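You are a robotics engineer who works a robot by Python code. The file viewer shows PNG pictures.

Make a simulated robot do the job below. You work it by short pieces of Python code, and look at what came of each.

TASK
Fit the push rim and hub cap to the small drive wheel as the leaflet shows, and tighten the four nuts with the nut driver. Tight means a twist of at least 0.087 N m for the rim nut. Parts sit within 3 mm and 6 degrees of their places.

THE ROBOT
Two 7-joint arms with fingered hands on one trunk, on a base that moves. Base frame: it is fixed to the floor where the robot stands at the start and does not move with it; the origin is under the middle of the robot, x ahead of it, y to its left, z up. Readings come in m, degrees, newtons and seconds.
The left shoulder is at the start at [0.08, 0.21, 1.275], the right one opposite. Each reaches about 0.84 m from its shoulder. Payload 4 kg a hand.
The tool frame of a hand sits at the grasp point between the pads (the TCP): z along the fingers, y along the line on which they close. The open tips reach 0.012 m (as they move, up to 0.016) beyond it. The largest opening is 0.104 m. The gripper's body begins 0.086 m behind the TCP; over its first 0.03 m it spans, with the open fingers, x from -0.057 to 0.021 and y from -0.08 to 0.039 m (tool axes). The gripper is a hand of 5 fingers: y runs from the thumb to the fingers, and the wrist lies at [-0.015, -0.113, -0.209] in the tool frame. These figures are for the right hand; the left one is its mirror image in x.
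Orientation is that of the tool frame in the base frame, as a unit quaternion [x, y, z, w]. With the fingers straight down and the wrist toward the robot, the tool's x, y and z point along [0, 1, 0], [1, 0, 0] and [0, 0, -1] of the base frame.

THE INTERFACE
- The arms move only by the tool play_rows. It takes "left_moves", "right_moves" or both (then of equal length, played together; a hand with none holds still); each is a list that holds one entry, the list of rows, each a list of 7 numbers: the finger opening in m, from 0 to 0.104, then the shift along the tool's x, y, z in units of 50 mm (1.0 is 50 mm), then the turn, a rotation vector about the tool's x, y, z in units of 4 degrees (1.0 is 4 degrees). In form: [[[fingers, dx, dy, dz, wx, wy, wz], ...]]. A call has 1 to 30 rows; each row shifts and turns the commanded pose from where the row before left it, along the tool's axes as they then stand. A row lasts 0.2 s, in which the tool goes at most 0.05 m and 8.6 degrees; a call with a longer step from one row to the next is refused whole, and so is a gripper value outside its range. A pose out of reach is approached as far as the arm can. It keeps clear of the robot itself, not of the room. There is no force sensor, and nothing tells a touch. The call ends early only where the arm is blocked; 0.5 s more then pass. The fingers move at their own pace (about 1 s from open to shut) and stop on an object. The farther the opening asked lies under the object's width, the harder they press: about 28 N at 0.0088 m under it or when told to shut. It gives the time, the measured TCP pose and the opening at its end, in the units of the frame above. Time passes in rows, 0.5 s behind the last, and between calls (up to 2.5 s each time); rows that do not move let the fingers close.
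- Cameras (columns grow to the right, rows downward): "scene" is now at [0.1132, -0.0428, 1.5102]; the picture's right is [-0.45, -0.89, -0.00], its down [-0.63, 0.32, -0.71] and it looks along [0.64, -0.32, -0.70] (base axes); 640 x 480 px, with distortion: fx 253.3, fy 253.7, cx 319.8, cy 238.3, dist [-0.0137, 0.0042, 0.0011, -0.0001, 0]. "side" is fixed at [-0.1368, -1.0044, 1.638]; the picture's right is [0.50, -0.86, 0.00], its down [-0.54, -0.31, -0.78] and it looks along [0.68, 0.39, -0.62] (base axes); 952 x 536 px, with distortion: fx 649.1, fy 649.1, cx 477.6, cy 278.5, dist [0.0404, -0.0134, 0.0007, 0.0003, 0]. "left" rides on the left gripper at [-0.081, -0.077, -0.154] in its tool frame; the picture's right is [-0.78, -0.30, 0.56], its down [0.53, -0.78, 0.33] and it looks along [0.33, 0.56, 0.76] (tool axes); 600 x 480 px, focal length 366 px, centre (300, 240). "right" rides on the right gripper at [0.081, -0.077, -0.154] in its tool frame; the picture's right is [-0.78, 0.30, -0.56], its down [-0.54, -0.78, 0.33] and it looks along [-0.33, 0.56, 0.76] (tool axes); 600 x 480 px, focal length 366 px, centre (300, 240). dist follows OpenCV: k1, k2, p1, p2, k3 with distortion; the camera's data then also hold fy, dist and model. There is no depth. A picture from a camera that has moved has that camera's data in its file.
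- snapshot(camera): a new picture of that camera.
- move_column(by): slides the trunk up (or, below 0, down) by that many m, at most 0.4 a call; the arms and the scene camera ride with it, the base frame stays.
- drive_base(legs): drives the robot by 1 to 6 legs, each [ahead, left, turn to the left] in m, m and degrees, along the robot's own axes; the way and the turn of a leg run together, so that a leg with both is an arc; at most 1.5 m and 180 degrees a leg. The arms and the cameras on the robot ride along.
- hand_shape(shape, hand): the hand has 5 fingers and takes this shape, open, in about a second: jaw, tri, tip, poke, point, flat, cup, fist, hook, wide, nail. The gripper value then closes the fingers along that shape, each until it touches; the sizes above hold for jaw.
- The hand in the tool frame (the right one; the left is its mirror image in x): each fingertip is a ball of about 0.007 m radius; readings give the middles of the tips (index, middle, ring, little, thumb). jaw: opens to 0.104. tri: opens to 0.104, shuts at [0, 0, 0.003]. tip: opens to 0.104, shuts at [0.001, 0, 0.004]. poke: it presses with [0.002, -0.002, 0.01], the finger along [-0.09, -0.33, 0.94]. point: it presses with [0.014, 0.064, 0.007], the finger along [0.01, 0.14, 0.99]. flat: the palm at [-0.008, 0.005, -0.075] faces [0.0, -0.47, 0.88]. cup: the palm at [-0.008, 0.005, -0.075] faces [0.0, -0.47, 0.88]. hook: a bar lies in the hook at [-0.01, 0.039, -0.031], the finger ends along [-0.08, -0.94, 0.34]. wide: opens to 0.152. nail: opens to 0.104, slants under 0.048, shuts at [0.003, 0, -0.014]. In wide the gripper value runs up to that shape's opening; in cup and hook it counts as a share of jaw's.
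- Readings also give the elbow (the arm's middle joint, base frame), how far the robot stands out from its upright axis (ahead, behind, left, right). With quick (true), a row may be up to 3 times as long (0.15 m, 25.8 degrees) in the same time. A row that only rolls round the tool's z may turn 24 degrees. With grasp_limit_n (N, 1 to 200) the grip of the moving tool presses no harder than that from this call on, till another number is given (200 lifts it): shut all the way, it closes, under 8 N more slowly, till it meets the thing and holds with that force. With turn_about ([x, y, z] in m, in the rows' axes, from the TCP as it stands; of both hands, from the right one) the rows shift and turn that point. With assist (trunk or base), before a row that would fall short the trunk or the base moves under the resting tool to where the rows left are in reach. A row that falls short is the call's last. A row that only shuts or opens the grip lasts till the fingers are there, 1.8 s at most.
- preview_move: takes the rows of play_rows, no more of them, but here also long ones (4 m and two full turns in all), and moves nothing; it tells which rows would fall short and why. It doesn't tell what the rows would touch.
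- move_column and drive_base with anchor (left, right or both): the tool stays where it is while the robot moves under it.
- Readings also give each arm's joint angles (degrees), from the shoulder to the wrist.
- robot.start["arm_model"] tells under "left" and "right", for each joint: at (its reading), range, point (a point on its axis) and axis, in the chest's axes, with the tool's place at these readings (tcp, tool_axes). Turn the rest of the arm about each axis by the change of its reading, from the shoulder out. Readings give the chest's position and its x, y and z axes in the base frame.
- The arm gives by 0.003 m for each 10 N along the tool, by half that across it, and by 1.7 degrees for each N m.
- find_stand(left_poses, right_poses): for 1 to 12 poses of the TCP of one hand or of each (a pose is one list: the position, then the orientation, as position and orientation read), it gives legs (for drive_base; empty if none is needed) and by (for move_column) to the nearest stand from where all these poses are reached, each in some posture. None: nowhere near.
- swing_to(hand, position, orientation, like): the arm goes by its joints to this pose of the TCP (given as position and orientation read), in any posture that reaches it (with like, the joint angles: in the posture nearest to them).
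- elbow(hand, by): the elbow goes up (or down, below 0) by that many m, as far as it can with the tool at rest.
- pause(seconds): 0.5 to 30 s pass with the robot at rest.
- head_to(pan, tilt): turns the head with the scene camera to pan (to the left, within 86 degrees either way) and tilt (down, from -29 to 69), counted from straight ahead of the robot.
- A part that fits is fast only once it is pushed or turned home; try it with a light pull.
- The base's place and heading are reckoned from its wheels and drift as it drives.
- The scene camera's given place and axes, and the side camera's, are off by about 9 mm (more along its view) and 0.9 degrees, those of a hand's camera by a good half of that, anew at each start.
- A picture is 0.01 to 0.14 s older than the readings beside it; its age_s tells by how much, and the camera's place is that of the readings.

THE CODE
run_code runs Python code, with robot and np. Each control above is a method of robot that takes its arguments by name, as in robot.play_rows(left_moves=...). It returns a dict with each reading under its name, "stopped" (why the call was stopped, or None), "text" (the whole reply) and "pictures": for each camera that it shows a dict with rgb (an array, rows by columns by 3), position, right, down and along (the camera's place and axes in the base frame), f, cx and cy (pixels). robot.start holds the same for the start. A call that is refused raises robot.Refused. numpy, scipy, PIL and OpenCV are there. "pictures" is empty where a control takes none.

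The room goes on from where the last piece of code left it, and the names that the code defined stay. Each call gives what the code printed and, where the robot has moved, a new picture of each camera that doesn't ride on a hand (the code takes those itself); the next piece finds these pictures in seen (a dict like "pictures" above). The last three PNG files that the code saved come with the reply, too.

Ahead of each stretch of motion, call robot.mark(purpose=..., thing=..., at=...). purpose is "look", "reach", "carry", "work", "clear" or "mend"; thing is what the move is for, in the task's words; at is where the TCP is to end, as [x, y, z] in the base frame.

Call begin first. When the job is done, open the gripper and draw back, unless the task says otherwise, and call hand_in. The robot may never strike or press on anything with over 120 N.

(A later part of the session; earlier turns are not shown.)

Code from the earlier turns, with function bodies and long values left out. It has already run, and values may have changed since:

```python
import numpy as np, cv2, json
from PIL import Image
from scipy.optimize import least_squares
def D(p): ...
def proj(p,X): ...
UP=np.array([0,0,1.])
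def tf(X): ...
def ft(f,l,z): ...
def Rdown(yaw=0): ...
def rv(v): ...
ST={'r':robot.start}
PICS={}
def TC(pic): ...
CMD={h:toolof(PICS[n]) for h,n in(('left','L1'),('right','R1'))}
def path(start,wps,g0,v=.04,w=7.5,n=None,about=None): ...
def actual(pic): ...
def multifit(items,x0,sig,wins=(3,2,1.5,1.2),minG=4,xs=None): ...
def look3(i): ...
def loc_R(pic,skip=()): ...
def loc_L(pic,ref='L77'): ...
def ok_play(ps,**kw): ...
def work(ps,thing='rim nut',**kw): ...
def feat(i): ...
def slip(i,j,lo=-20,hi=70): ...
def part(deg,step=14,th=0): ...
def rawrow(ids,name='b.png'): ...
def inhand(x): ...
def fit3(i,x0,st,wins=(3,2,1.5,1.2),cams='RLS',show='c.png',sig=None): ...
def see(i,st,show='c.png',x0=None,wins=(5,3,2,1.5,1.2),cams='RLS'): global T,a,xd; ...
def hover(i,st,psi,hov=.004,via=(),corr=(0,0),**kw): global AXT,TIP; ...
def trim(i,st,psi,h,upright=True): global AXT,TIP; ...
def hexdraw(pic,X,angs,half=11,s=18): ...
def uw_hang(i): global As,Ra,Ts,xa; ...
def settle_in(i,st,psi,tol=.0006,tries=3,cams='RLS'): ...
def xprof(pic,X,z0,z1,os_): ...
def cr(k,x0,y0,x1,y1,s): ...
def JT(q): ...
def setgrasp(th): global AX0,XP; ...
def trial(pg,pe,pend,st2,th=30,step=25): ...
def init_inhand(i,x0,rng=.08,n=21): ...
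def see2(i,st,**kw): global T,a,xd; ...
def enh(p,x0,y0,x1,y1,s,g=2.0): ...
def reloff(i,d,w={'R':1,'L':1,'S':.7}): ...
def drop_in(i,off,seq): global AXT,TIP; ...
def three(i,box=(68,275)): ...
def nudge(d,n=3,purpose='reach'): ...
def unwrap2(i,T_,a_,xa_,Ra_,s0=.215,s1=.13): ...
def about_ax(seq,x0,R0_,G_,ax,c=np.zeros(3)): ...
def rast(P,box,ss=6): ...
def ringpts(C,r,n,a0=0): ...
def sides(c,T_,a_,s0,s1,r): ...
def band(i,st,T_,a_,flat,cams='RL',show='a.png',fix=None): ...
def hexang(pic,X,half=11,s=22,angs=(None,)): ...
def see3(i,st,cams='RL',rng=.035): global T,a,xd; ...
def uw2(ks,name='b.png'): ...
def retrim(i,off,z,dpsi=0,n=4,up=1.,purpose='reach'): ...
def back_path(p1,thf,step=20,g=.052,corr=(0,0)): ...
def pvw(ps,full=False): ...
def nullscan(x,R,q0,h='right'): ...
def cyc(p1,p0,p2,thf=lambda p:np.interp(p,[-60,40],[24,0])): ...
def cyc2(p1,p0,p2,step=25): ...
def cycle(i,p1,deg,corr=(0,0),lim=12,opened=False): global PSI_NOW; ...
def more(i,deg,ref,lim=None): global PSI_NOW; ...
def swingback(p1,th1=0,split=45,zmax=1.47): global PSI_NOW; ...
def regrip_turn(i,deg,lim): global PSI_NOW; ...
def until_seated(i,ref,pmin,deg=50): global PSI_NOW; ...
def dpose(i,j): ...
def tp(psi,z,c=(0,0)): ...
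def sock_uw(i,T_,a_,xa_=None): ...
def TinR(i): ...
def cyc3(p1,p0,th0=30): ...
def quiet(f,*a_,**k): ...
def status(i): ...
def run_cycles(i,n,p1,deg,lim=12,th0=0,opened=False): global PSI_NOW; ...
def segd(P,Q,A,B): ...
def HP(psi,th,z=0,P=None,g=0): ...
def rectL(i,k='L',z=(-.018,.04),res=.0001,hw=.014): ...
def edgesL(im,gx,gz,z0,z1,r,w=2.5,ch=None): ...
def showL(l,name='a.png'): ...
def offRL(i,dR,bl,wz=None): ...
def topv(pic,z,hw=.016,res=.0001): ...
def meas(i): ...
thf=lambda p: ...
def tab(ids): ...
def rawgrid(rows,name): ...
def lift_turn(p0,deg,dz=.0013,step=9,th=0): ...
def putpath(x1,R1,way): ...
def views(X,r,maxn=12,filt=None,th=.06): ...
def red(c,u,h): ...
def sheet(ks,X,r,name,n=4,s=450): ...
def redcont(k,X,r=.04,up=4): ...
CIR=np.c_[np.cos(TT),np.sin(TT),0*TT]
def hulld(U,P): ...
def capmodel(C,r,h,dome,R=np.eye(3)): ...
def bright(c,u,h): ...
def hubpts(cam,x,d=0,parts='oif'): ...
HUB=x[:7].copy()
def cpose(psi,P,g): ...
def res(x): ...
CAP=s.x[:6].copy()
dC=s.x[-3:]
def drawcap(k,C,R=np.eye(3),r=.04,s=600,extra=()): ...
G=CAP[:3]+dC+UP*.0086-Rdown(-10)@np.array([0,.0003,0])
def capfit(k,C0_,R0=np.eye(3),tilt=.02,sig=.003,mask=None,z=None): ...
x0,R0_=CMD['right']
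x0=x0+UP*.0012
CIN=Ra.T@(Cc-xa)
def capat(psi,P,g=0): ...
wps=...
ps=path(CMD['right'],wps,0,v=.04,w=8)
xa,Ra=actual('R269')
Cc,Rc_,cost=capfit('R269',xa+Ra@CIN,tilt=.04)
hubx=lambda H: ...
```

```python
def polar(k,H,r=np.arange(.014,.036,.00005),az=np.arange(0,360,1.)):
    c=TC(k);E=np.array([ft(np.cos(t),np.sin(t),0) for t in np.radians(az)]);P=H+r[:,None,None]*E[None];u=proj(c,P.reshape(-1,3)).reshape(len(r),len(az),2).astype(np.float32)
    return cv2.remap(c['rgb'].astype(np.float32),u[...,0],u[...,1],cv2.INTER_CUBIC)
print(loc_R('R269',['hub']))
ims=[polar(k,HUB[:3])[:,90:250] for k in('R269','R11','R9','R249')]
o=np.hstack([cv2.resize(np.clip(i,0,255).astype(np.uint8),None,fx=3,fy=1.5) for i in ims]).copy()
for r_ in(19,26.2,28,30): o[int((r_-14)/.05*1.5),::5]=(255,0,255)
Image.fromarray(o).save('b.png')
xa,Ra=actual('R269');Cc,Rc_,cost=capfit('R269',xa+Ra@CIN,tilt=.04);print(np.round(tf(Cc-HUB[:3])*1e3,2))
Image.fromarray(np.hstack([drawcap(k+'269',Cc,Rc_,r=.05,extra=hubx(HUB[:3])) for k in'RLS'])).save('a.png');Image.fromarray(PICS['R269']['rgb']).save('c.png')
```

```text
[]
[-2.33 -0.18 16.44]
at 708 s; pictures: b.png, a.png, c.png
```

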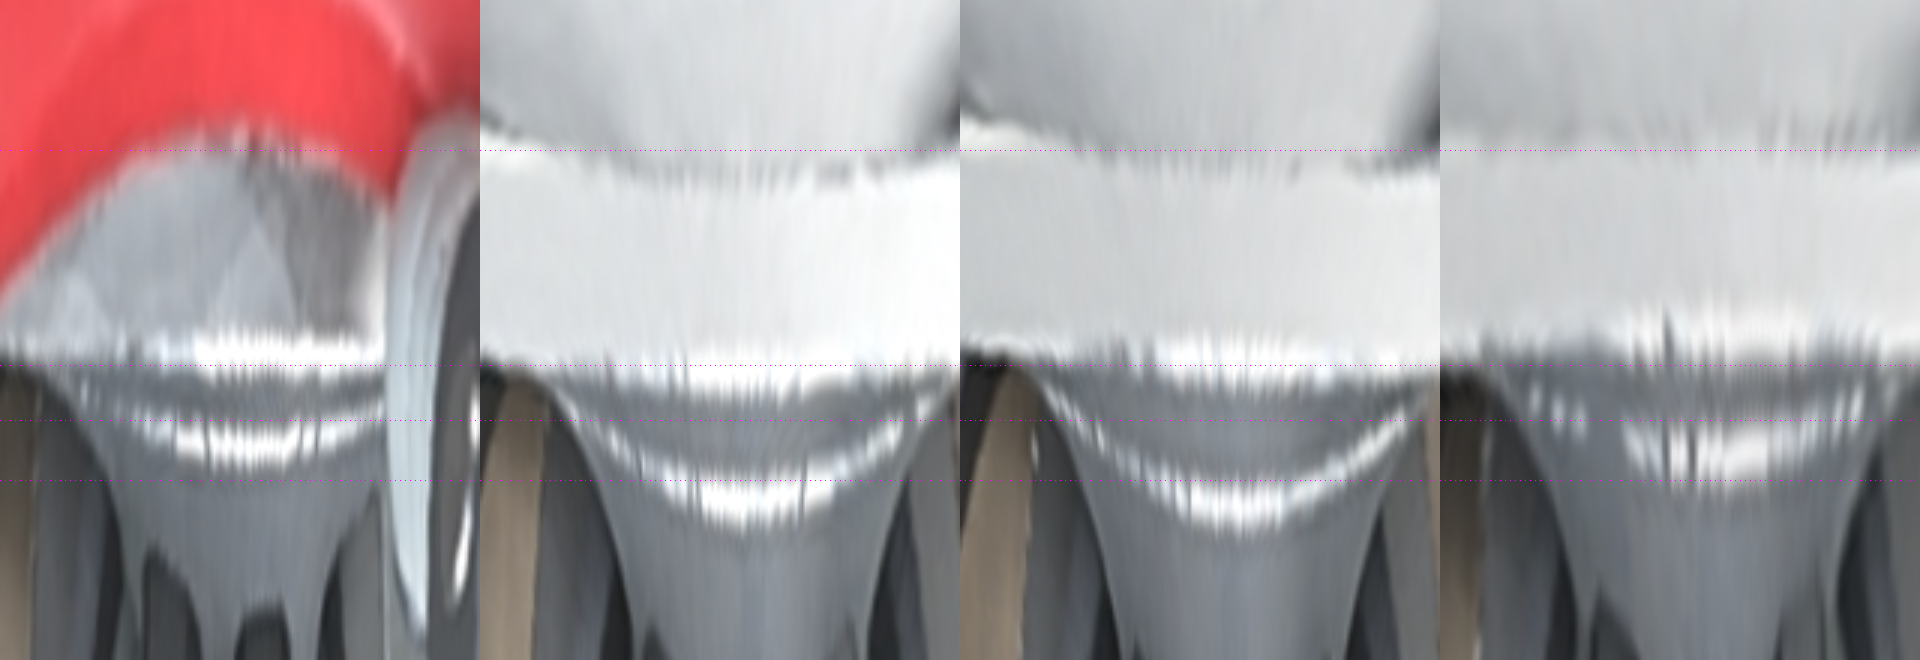

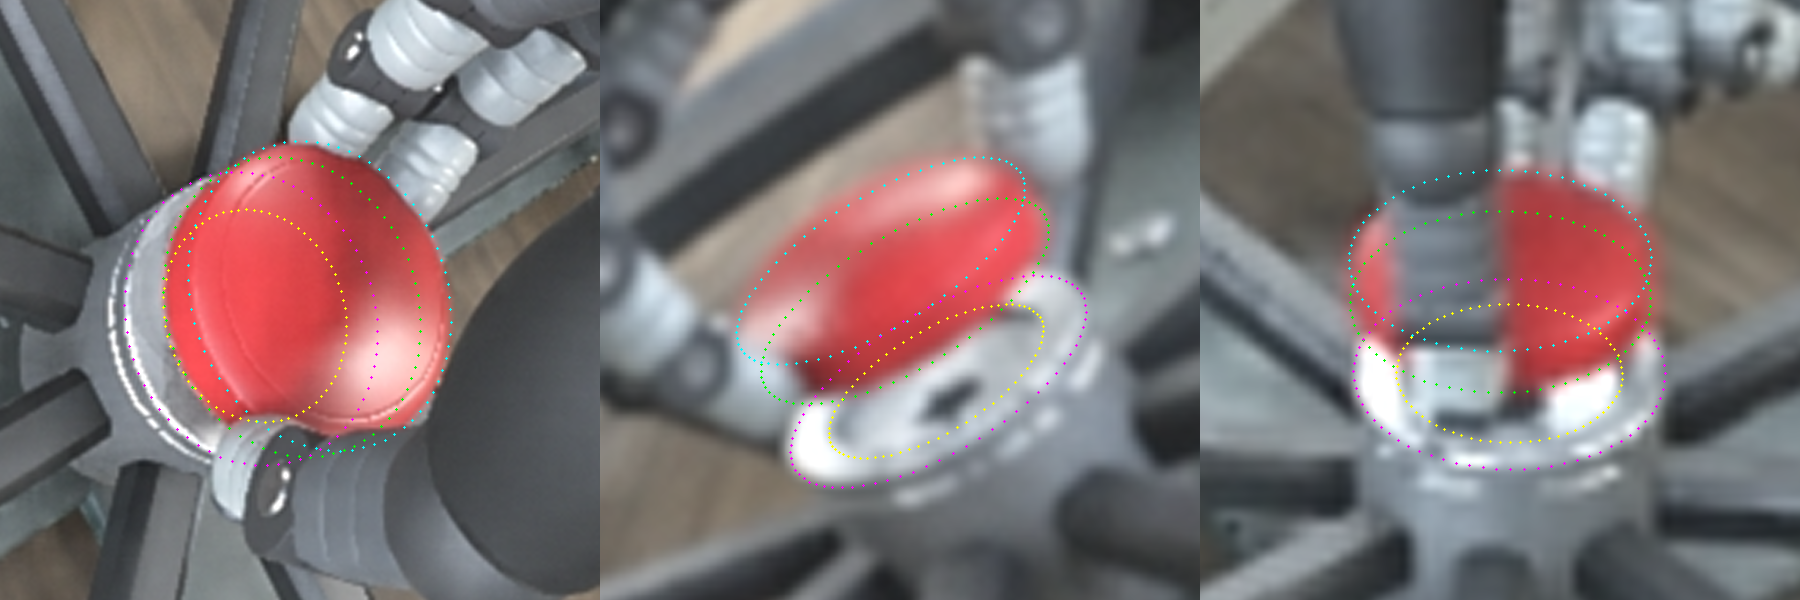

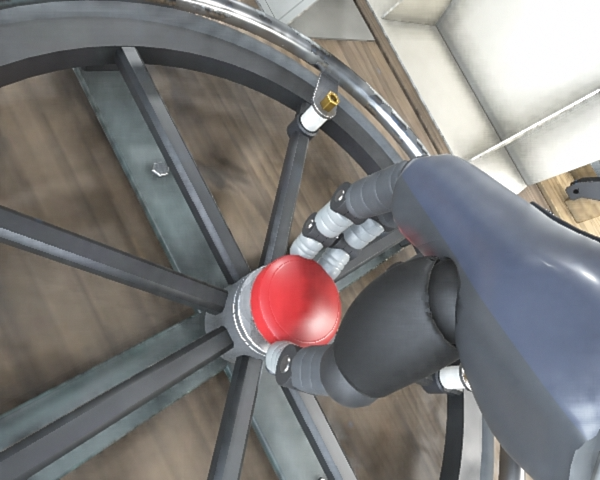

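```python
def hubshift(k,ref):
    """image shift of the hub in a resting camera, from a picture in which it is free"""
    cam=TC(ref);x0=np.r_[HUB[:3],HUB[3:7]]
    def model(x):
        t=np.radians(np.arange(0,360,8));f=lambda t:HUB[:3]+cam['right']*x[0]+cam['down']*x[1]+np.c_[(HUB[3]+x[2])*np.cos(t),(HUB[3]+x[2])*np.sin(t),0*t];return f(t),f(t+.01)
    x,sd,rm,E=multifit([(cam['rgb'],cam,model,None,1)],np.zeros(3),[.002,.002,.0007],wins=(2,1.5,1.2));return cam['right']*x[0]+cam['down']*x[1],np.round(x*1e3,2),rm
for k,ref in(('L269','L262'),('L269','L260'),('S269','S262'),('S269','S268')): print(ref,hubshift(k,ref)[1:])
DH={'L':hubshift(0,'L262')[0],'S':hubshift(0,'S262')[0],'R':np.zeros(3)}
def redall(k,X,r=.04,up=4,th=.17):
    c=TC(k);u=proj(c,X)[0];h=int(r*c['f']/((X-c['position'])@c['along']))+2
    x0,y0=max(0,int(u[0])-h),max(0,int(u[1])-h);im=cv2.resize(c['rgb'][y0:int(u[1])+h,x0:int(u[0])+h].astype(np.float32),None,fx=up,fy=up,interpolation=cv2.INTER_CUBIC)
    s=im[...,0]-(im[...,1]+im[...,2])/2;m=(s>np.percentile(s[s>45],60)*.5).astype(np.uint8);cs,_=cv2.findContours(m,cv2.RETR_EXTERNAL,cv2.CHAIN_APPROX_NONE);P=np.vstack([q[:,0] for q in cs if len(q)>30]).astype(float)
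    hull=cv2.convexHull(P.astype(np.float32));P=P[[abs(cv2.pointPolygonTest(hull,(float(p[0]),float(p[1])),True))<1.5 for p in P]];P=(P+.5)/up-.5+[x0,y0];return P[::max(1,len(P)//70)]
def capjoint(i,C0_,cams='RLS',show='a.png'):
    Ps={k:(redcont if k=='R' else redall)(f'{k}{i}',C0_+UP*.006) for k in cams};cs={k:TC(f'{k}{i}') for k in cams}
    def f(x):
        o=[]
        for j,k in enumerate(cams):
            r=(hulld(proj(cs[k],capmodel(C0_+x[:3]+DH[k]+(x[5:8] if k=='R' else 0),*CAP[3:6],rv(np.r_[x[3:5],0]))),Ps[k])-x[8+j])/.4;r=np.where(r<0,r/np.sqrt(1+(r/1.5)**2),r);o.append(r/np.sqrt(len(r)/12))
        return np.concatenate(o+[x[:3]/.005,x[3:5]/.03,x[5:8]/.0004,x[8:]/.35])
    s=least_squares(f,np.zeros(8+len(cams)),x_scale=[.001]*3+[.02]*2+[.001]*3+[.3]*len(cams),loss='soft_l1');x=s.x;C=C0_+x[:3];R=rv(np.r_[x[3:5],0]);sd=np.sqrt(np.diag(np.linalg.inv(s.jac.T@s.jac)))
    print(i,'cap-hub',np.round(tf(C-HUB[:3])*1e3,2),'+-',np.round(sd[:3]*1e3,2),'tilt',np.round(np.degrees(tf(R[:,2])[:2]),1),'dR',np.round(tf(x[5:8])*1e3,2),'grow',np.round(x[8:],2),'cost %.1f'%s.cost)
    if show: Image.fromarray(np.hstack([drawcap(f'{k}{i}',C+DH[k]+(x[5:8] if k=='R' else 0),R,r=.05,extra=hubx(HUB[:3]+DH[k])) for k in cams])).save(show)
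    return C,R
C1,R1c=capjoint(269,Cc);capjoint(269,Cc,'RL',None);capjoint(269,Cc,'RS',None);print(np.round(Ra.T@(C1-xa)*1e3,1))
```

```text
L262 (array([-0.76, -0.9 ,  0.62]), [(0.39, 45)])
L260 (array([-0.89, -0.87,  0.53]), [(0.38, 45)])
S262 (array([ 0.15, -0.29,  0.65]), [(0.18, 45)])
S268 (array([ 0.05, -0.29,  0.59]), [(0.23, 45)])
269 cap-hub [-2.03 -0.58 16.03] +- [0.32 0.31 0.24] tilt [-0.6  1.2] dR [-0.07  0.28 -0.02] grow [ 0.09  0.14 -0.1 ] cost 11.5
269 cap-hub [-2.28 -0.14 16.32] +- [0.38 0.49 0.33] tilt [-1.2  0.5] dR [ 0.05 -0.    0.04] grow [0.   0.15] cost 8.1
269 cap-hub [-1.77 -0.46 15.75] +- [0.54 0.31 0.61] tilt [-0.3  1.9] dR [-0.16  0.09 -0.06] grow [ 0.17 -0.08] cost 6.8
[ 0.1 -0.3  8.6]
at 708 s; pictures: a.png
```

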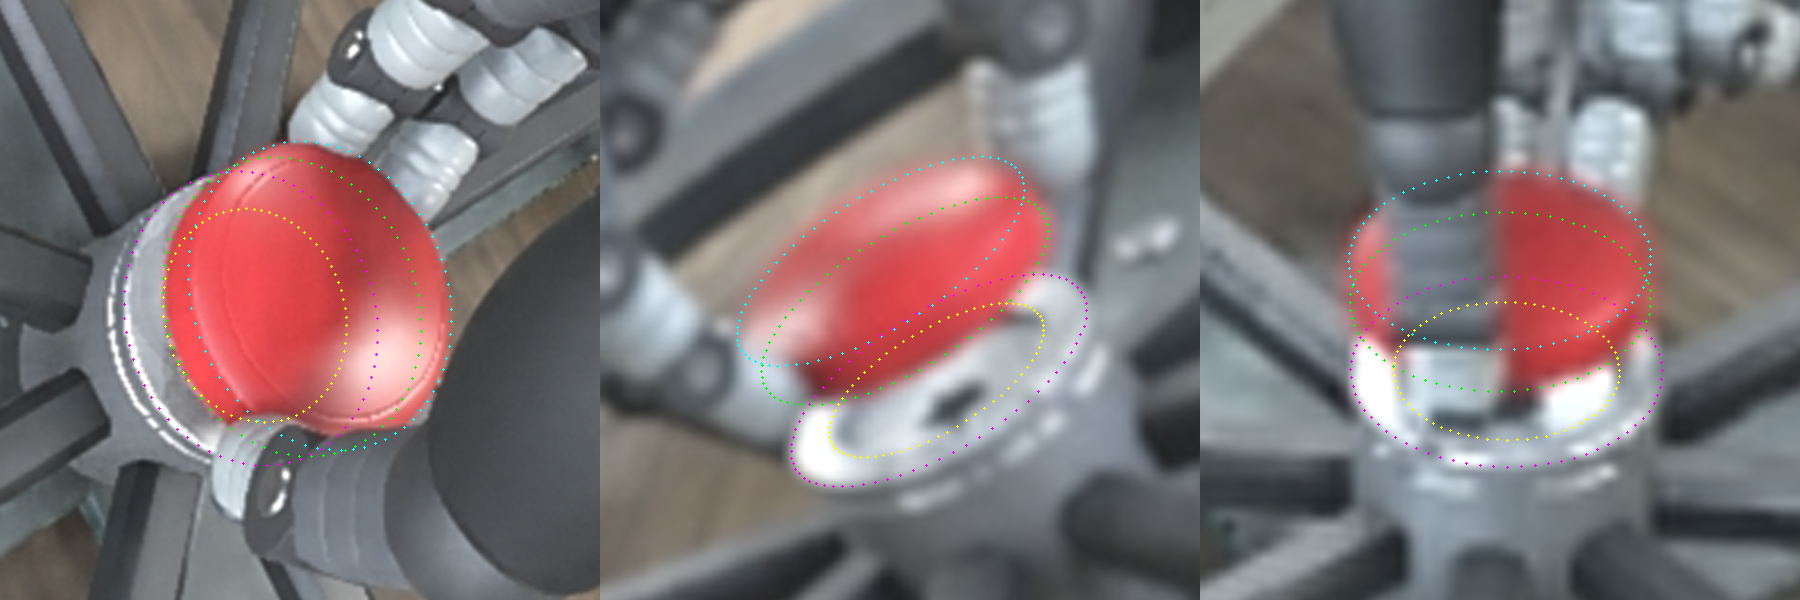

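```python
def mv(d,n=3,purpose='carry',g=0,**kw):
    x0,R0_=CMD['right'];d=ft(*d)*.001;f=np.cumsum(np.sin(np.pi*(np.arange(n)+.5)/n));f/=f[-1]
    robot.mark(purpose=purpose,thing='hub cap',at=(x0+d).tolist());return ok_play([(x0+d*k,R0_,g) for k in f],**kw)
mv((2.05,.5,-8.3),3)
look3(270);loc_L('L270');xa,Ra=actual('R270');C1,R1c=capjoint(270,xa+Ra@np.array([.0001,-.0003,.0087]));print(np.round(Ra.T@(C1-xa)*1e3,1))
```

```text
right t 708.6 tf [ 0.8349 -0.2792  0.9315] yaw/tilts [34.72 -0.33  0.1 ] err [-0.1 -1.5  0.9] w 0.0398 stop None
R270 cam-derived tf [ 0.8355 -0.2796  0.9315] yaw/tilts [34.74 -0.18  0.02] vs cmd [ 0.4 -2.   0.9] [ 0.12 -0.13 -0.26]
270 cap-hub [ 1.56 -0.47  6.7 ] +- [0.36 0.36 0.26] tilt [-0.7  2.3] dR [ 0.54 -0.83  0.49] grow [ 0.16 -0.13 -0.12] cost 14.0
[1.  0.1 9.8]
at 709 s; pictures: scene, side, a.png
```

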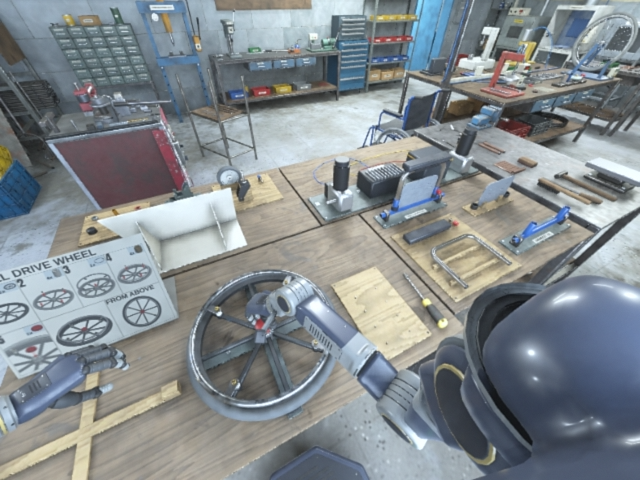

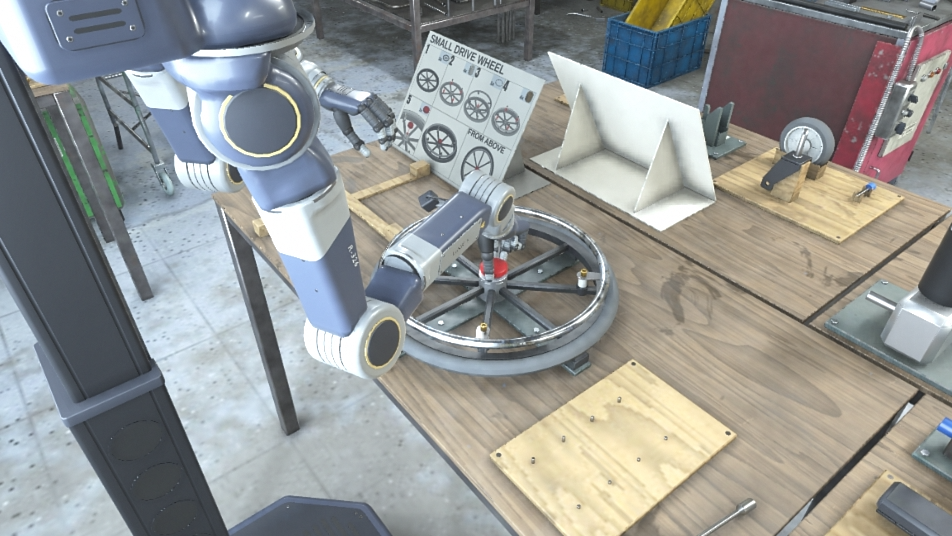

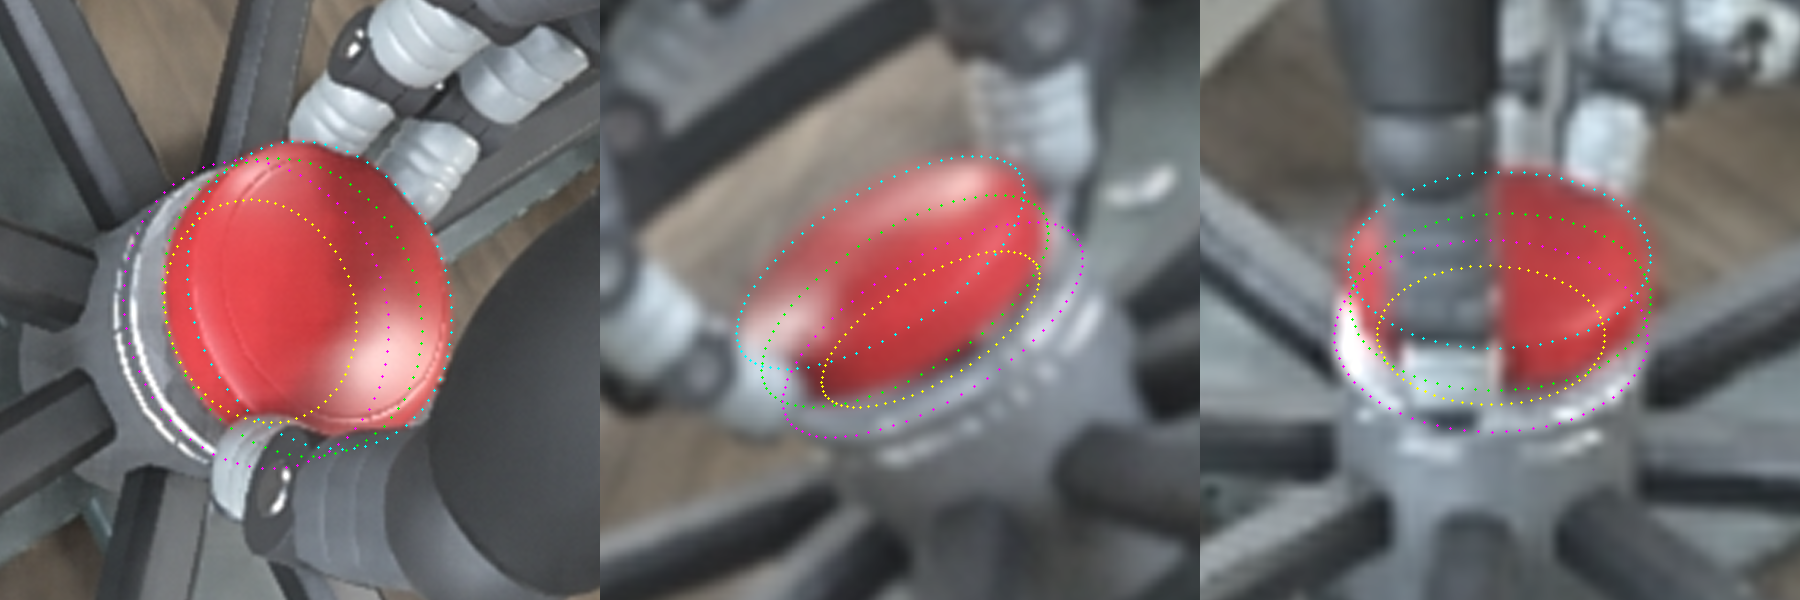

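```python
def hubR(k):
    az=np.arange(100,205,4.);r=np.arange(.022,.031,.00005);im=polar(k,HUB[:3],r,np.arange(0,360,1.)).mean(2);o=[]
    for a_ in az:
        p=cv2.GaussianBlur(im[:,int(a_)-2:int(a_)+3].mean(1)[:,None],(0,0),4)[:,0];g=-np.gradient(p);w=(r>.0238)&(r<.0278);g=g*w;thr=g.max()*.5;j=np.argmax((g>thr)&(g>=np.roll(g,1))&(g>=np.roll(g,-1)));o.append(r[j]*1e3)
    return az,np.array(o)
az,r0=hubR('R269');az,r1=hubR('R270');print(np.round(r0,1));print(np.round(r1,1))
def hubshiftR(k):
    az,r1=hubR(k);A=np.c_[np.cos(np.radians(az)),np.sin(np.radians(az))];s=least_squares(lambda x:(A@x-(r1-r0))/.2,[0,0],loss='cauchy');print('hub shift',np.round(s.x,2),np.round(np.median(np.abs(s.fun))*.2,2));return ft(s.x[0],s.x[1],0)*.001
DH['R']=hubshiftR('R270');C1,R1c=capjoint(270,C1);capjoint(270,C1,'RL',None);capjoint(270,C1,'RS',None);capjoint(270,C1,'LS',None)
```

```text
[26.1 26.2 26.  25.9 26.  26.  26.1 26.  25.9 26.1 26.1 26.3 26.3 26.2 26.4 26.5 26.4 26.4 26.4 26.4 26.3 26.4 26.6 26.4 26.5 26.6 26.4]
[25.1 25.3 25.  24.9 24.9 24.9 24.9 24.8 25.  25.  24.9 24.9 25.1 25.1 25.2 25.3 25.3 25.4 25.4 25.5 25.6 25.6 25.8 25.8 25.9 26.1 26.1]
hub shift [ 0.85 -0.81] 0.05
270 cap-hub [ 1.44 -0.39  6.66] +- [0.32 0.29 0.25] tilt [-0.7  2.2] dR [ 0.09 -0.15  0.17] grow [ 0.25 -0.19 -0.1 ] cost 11.5
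270 cap-hub [ 1.6  -0.49  6.48] +- [0.39 0.51 0.37] tilt [-0.9  1.4] dR [ 0.09 -0.05  0.18] grow [ 0.32 -0.1 ] cost 8.1
270 cap-hub [ 1.25 -0.57  7.28] +- [0.52 0.3  0.62] tilt [-0.4  2.3] dR [-0.06  0.06  0.01] grow [ 0.17 -0.09] cost 6.7
270 cap-hub [ 1.58 -0.02  6.57] +- [0.45 0.42 0.26] tilt [-0.   1.4] dR [-0.  0.  0.] grow [ 0.01 -0.1 ] cost 7.7
at 709 s; pictures: a.png
```

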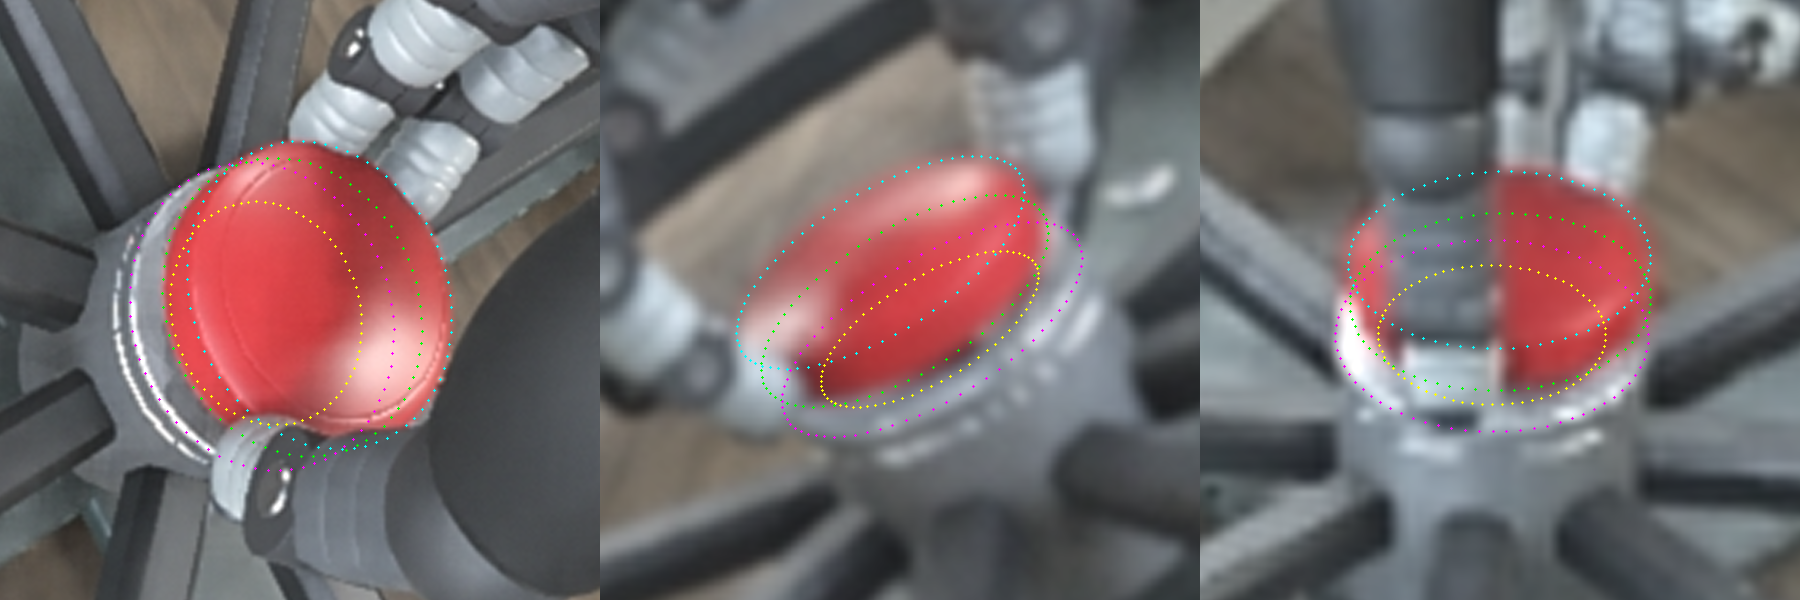

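```python
x0,R0_=CMD['right']
ps=[(x0+ft(*d)*.001,R0_,0) for d in[(-.9,.25,0),(-1.4,.4,-.3),(-1.4,.4,-1.3),(-1.4,.4,-2.8),(-1.4,.4,-4.3),(-1.4,.4,-5.)]]
robot.mark(purpose='carry',thing='hub cap',at=ps[-1][0].tolist());ok_play(ps)
def seecap(i,C):
    look3(i);loc_L(f'L{i}');DH['R']=hubshiftR(f'R{i}');C,R=capjoint(i,C);xa,Ra=actual(f'R{i}');print('in tool',np.round(Ra.T@(C+DH['R']-xa)*1e3,1),ST['r']['right_width'],np.round(np.array(ST['r']['right_fingertips'])[[0,1,4]]*1e3,1).tolist());return C,R
C1,R1c=seecap(271,HUB[:3]+UP*.002)
```

```text
right t 710.0 tf [ 0.8332 -0.2776  0.9267] yaw/tilts [34.72 -0.33  0.1 ] err [-0.5 -0.3  1.1] w 0.0398 stop None
R271 cam-derived tf [ 0.8344 -0.2775  0.9275] yaw/tilts [34.68 -0.26  0.03] vs cmd [ 0.7 -0.2  1.8] [ 0.18 -0.2  -0.32]
hub shift [1.25 1.13] 0.07
271 cap-hub [-0.12 -0.33  2.63] +- [0.3  0.28 0.25] tilt [-0.6  1.1] dR [ 0.05 -0.06  0.13] grow [ 0.28 -0.24 -0.12] cost 10.2
in tool [-0.2  0.1  9.9] 0.0398 [[8.8, 26.3, 5.0], [-7.8, 27.3, 4.4], [0.2, -29.8, 3.6]]
at 710 s; pictures: scene, side, a.png
```

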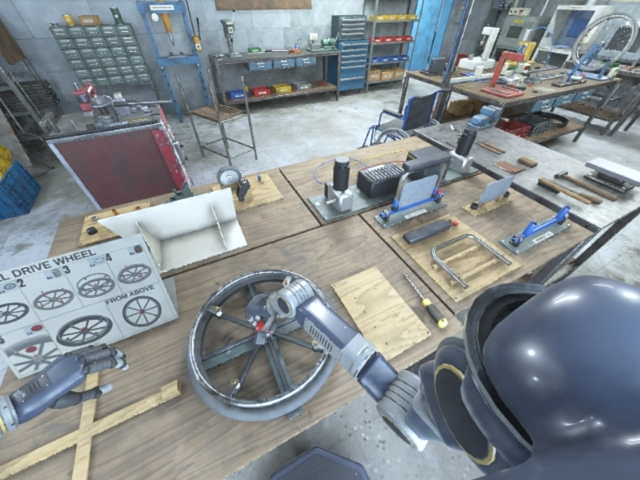

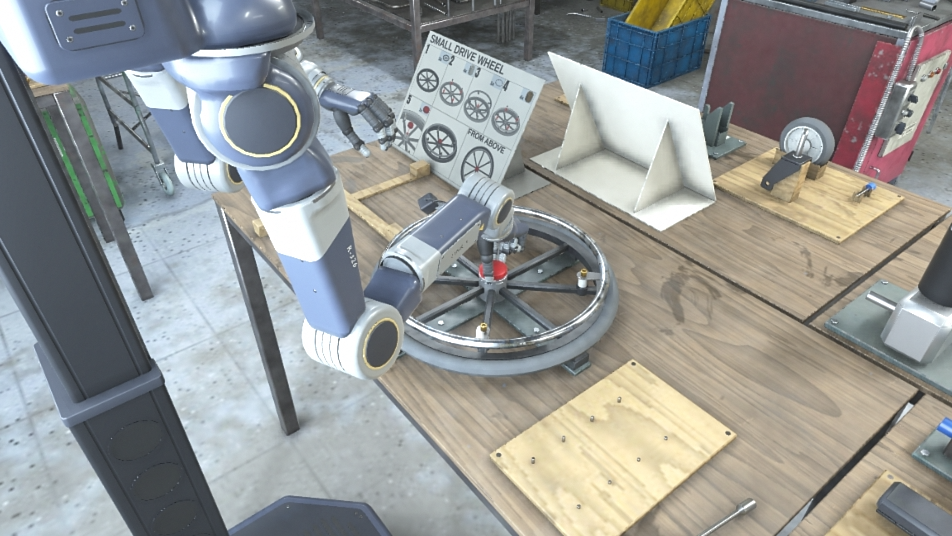

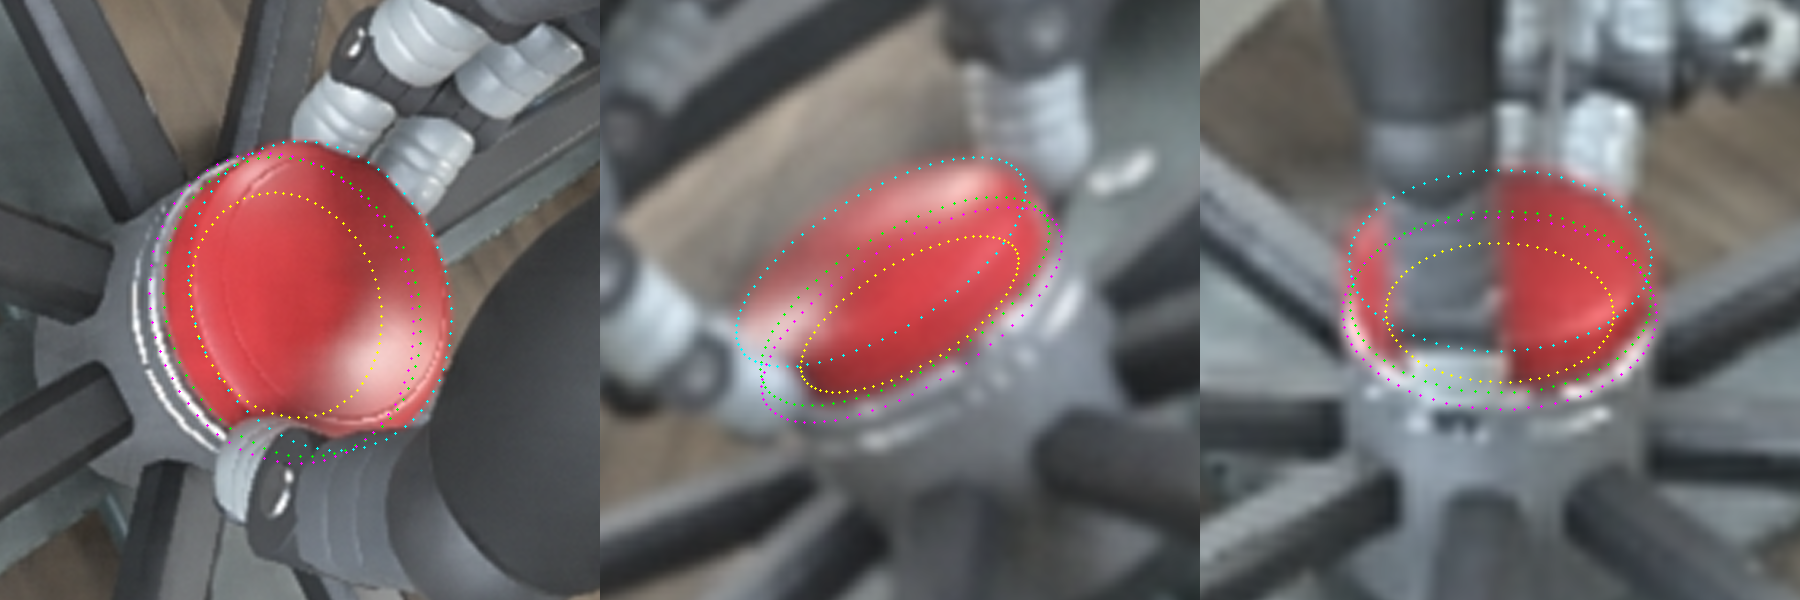

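```python
mv((0,.2,-5),4,purpose='work')
C1,R1c=seecap(272,HUB[:3]+UP*.001)
```

```text
right t 711.0 tf [ 0.8349 -0.2766  0.9255] yaw/tilts [34.88 -0.4  -0.12] err [1.3 0.5 4.9] w 0.0382 stop None
R272 cam-derived tf [ 0.8349 -0.2782  0.9239] yaw/tilts [34.77 -0.41 -0.18] vs cmd [ 1.2 -1.1  3.2] [ 0.09 -0.44 -0.23]
hub shift [ 0.46 -0.36] 0.04
272 cap-hub [ 0.13 -0.21  0.87] +- [0.3  0.29 0.24] tilt [-0.5  0.5] dR [-0.1   0.15 -0.01] grow [ 0.23 -0.34 -0.16] cost 9.5
in tool [-0.  -1.1  8. ] 0.0382 [[9.9, 24.5, 4.0], [-8.6, 26.2, 3.3], [-0.7, -29.6, 3.3]]
at 711 s; pictures: scene, side, a.png
```

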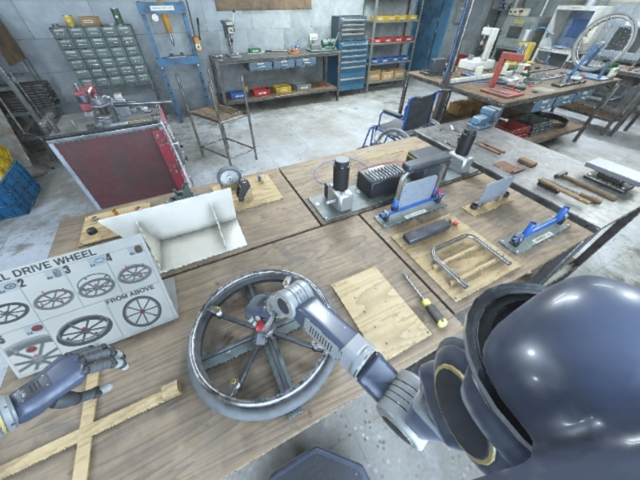

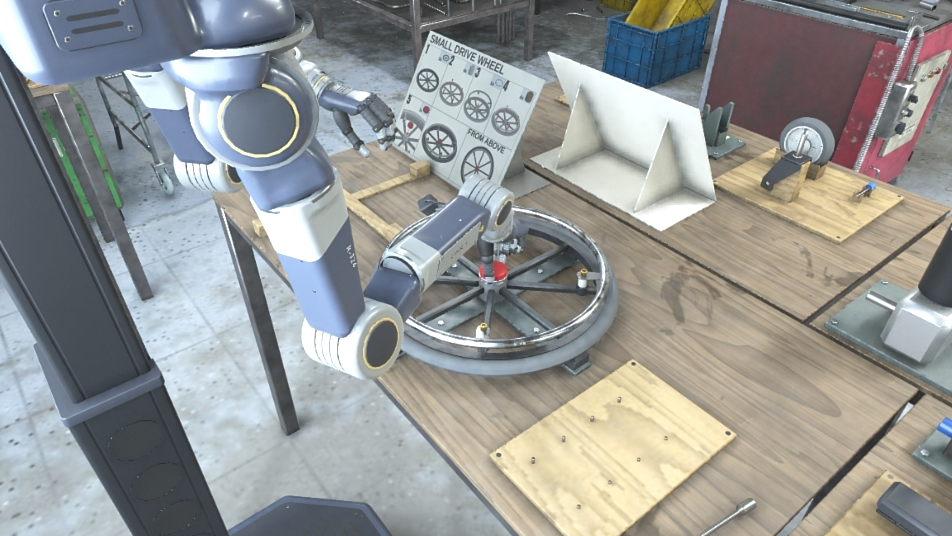

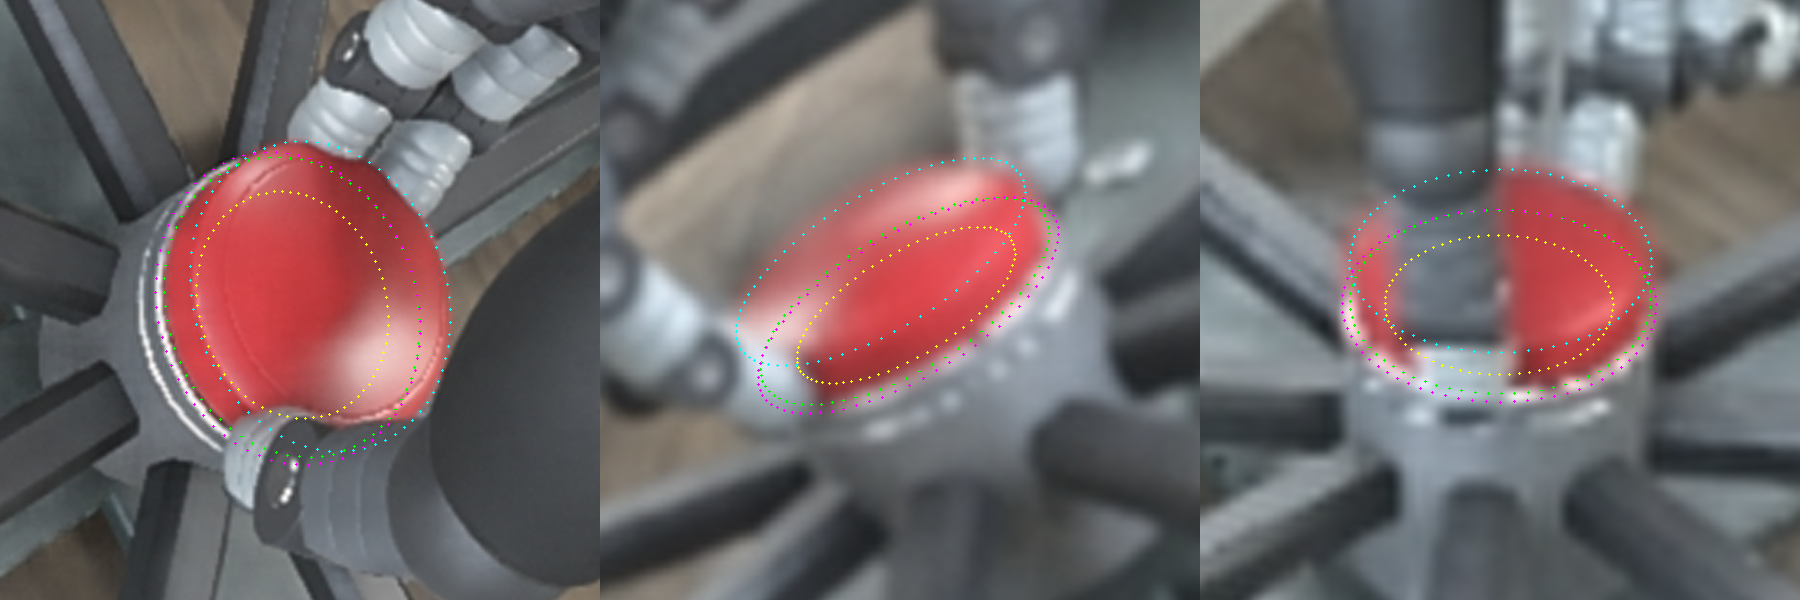

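```python
x0,R0_=CMD['right'];print(tf(x0));P=lambda z:np.r_[x0[:2],z]+ft(-.0005,0,0)
ps=[(P(.9235),R0_,0),(P(.9235),R0_,.058),(P(.934),R0_,.058),(P(.948),R0_,.052),(P(.948),R0_,0)]
robot.mark(purpose='reach',thing='hub cap',at=ps[-1][0].tolist());ok_play(ps,grasp_limit_n=28)
C1,R1c=seecap(273,HUB[:3]+UP*.001)
```

```text
[ 0.8337 -0.2771  0.9206]
right t 715.3 tf [ 0.8348 -0.2774  0.9484] yaw/tilts [34.88 -0.22  0.07] err [ 1.6 -0.3  0.4] w 0.0 stop None
R273 cam-derived tf [ 0.8345 -0.2787  0.9487] yaw/tilts [34.76 -0.23  0.05] vs cmd [ 1.3 -1.6  0.7] [ 0.17 -0.16 -0.24]
hub shift [ 0.41 -0.61] 0.05
273 cap-hub [ 0.29 -0.14  1.21] +- [0.26 0.29 0.23] tilt [-1.4  0.6] dR [-0.07  0.09  0.04] grow [ 0.45 -0.28 -0.27] cost 10.0
in tool [-0.2 -0.6 32.5] 0.0 [[9.5, 1.9, 4.0], [-8.7, 2.0, 2.8], [-0.2, -3.7, 1.6]]
at 716 s; pictures: scene, side, a.png
```

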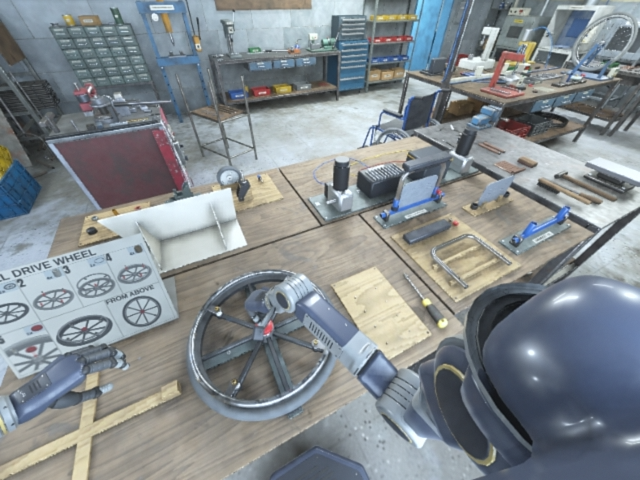

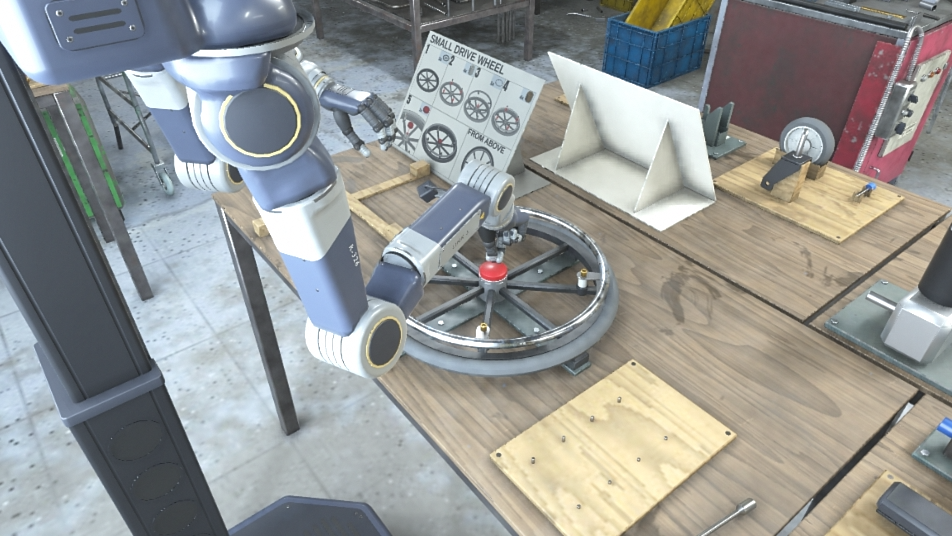

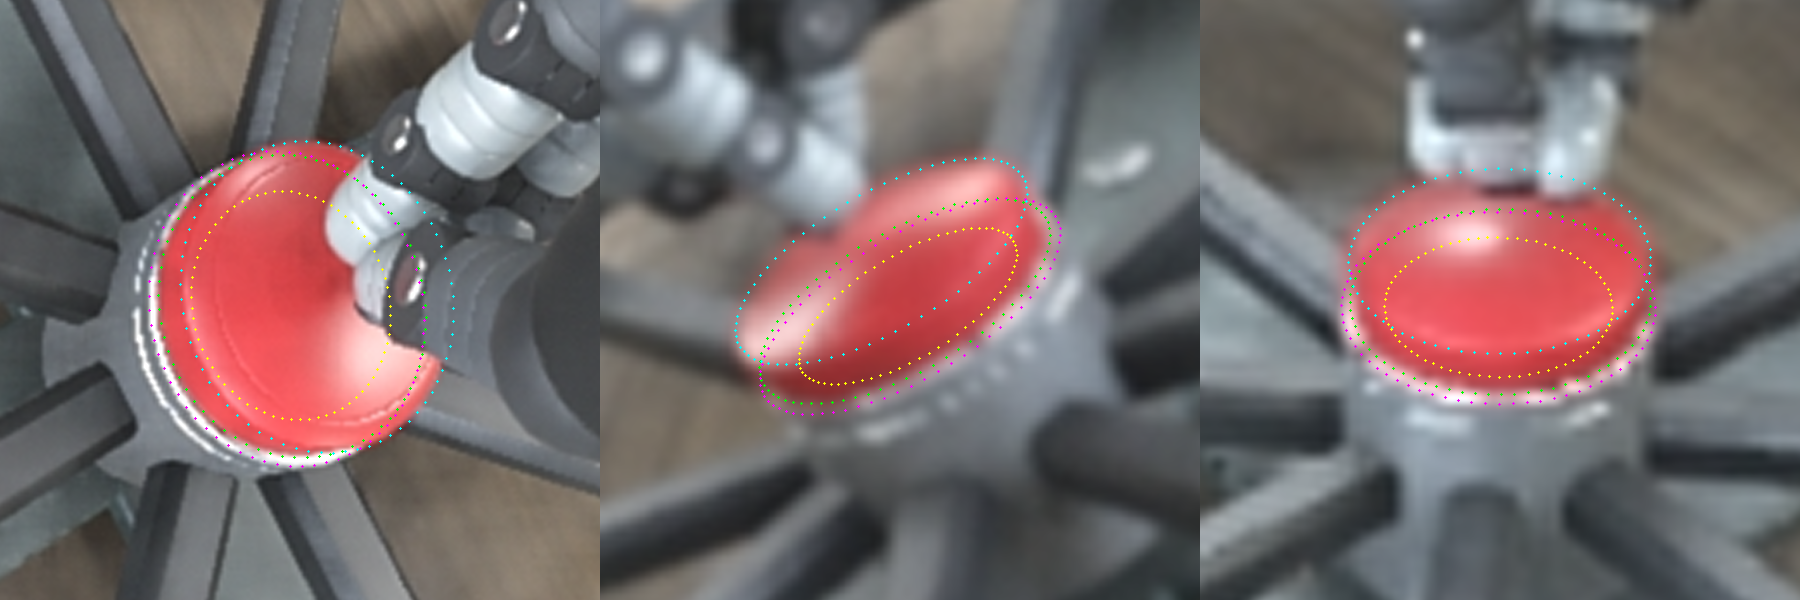

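```python
x0,R0_=CMD['right'];P=lambda z:np.r_[x0[:2],z]
ps=[(P(z),R0_,0) for z in(.944,.940,.9365,.933,.930,.928,.928)]
robot.mark(purpose='work',thing='hub cap',at=ps[-1][0].tolist());ok_play(ps)
C1,R1c=seecap(274,HUB[:3]+UP*.001)
```

```text
right t 717.8 tf [ 0.8384 -0.2771  0.9385] yaw/tilts [34.48 -1.08 -0.74] err [ 5.3 -0.  10.5] w 0.0 stop None
R274 cam-derived tf [ 0.8405 -0.2789  0.9386] yaw/tilts [34.48 -1.05 -0.63] vs cmd [ 7.3 -1.8 10.6] [ 0.08 -1.22 -0.53]
hub shift [ 1.92 -0.27] 0.04
274 cap-hub [-0.1  -0.43  1.37] +- [0.3  0.28 0.27] tilt [-1.3  0.3] dR [-0.05  0.04  0.08] grow [ 0.56 -0.13 -0.3 ] cost 9.3
in tool [ 3.  -4.8 22.1] 0.0 [[9.1, -0.9, 2.4], [-9.2, 0.6, 2.3], [1.0, 2.2, -0.1]]
at 718 s; pictures: scene, side, a.png
```

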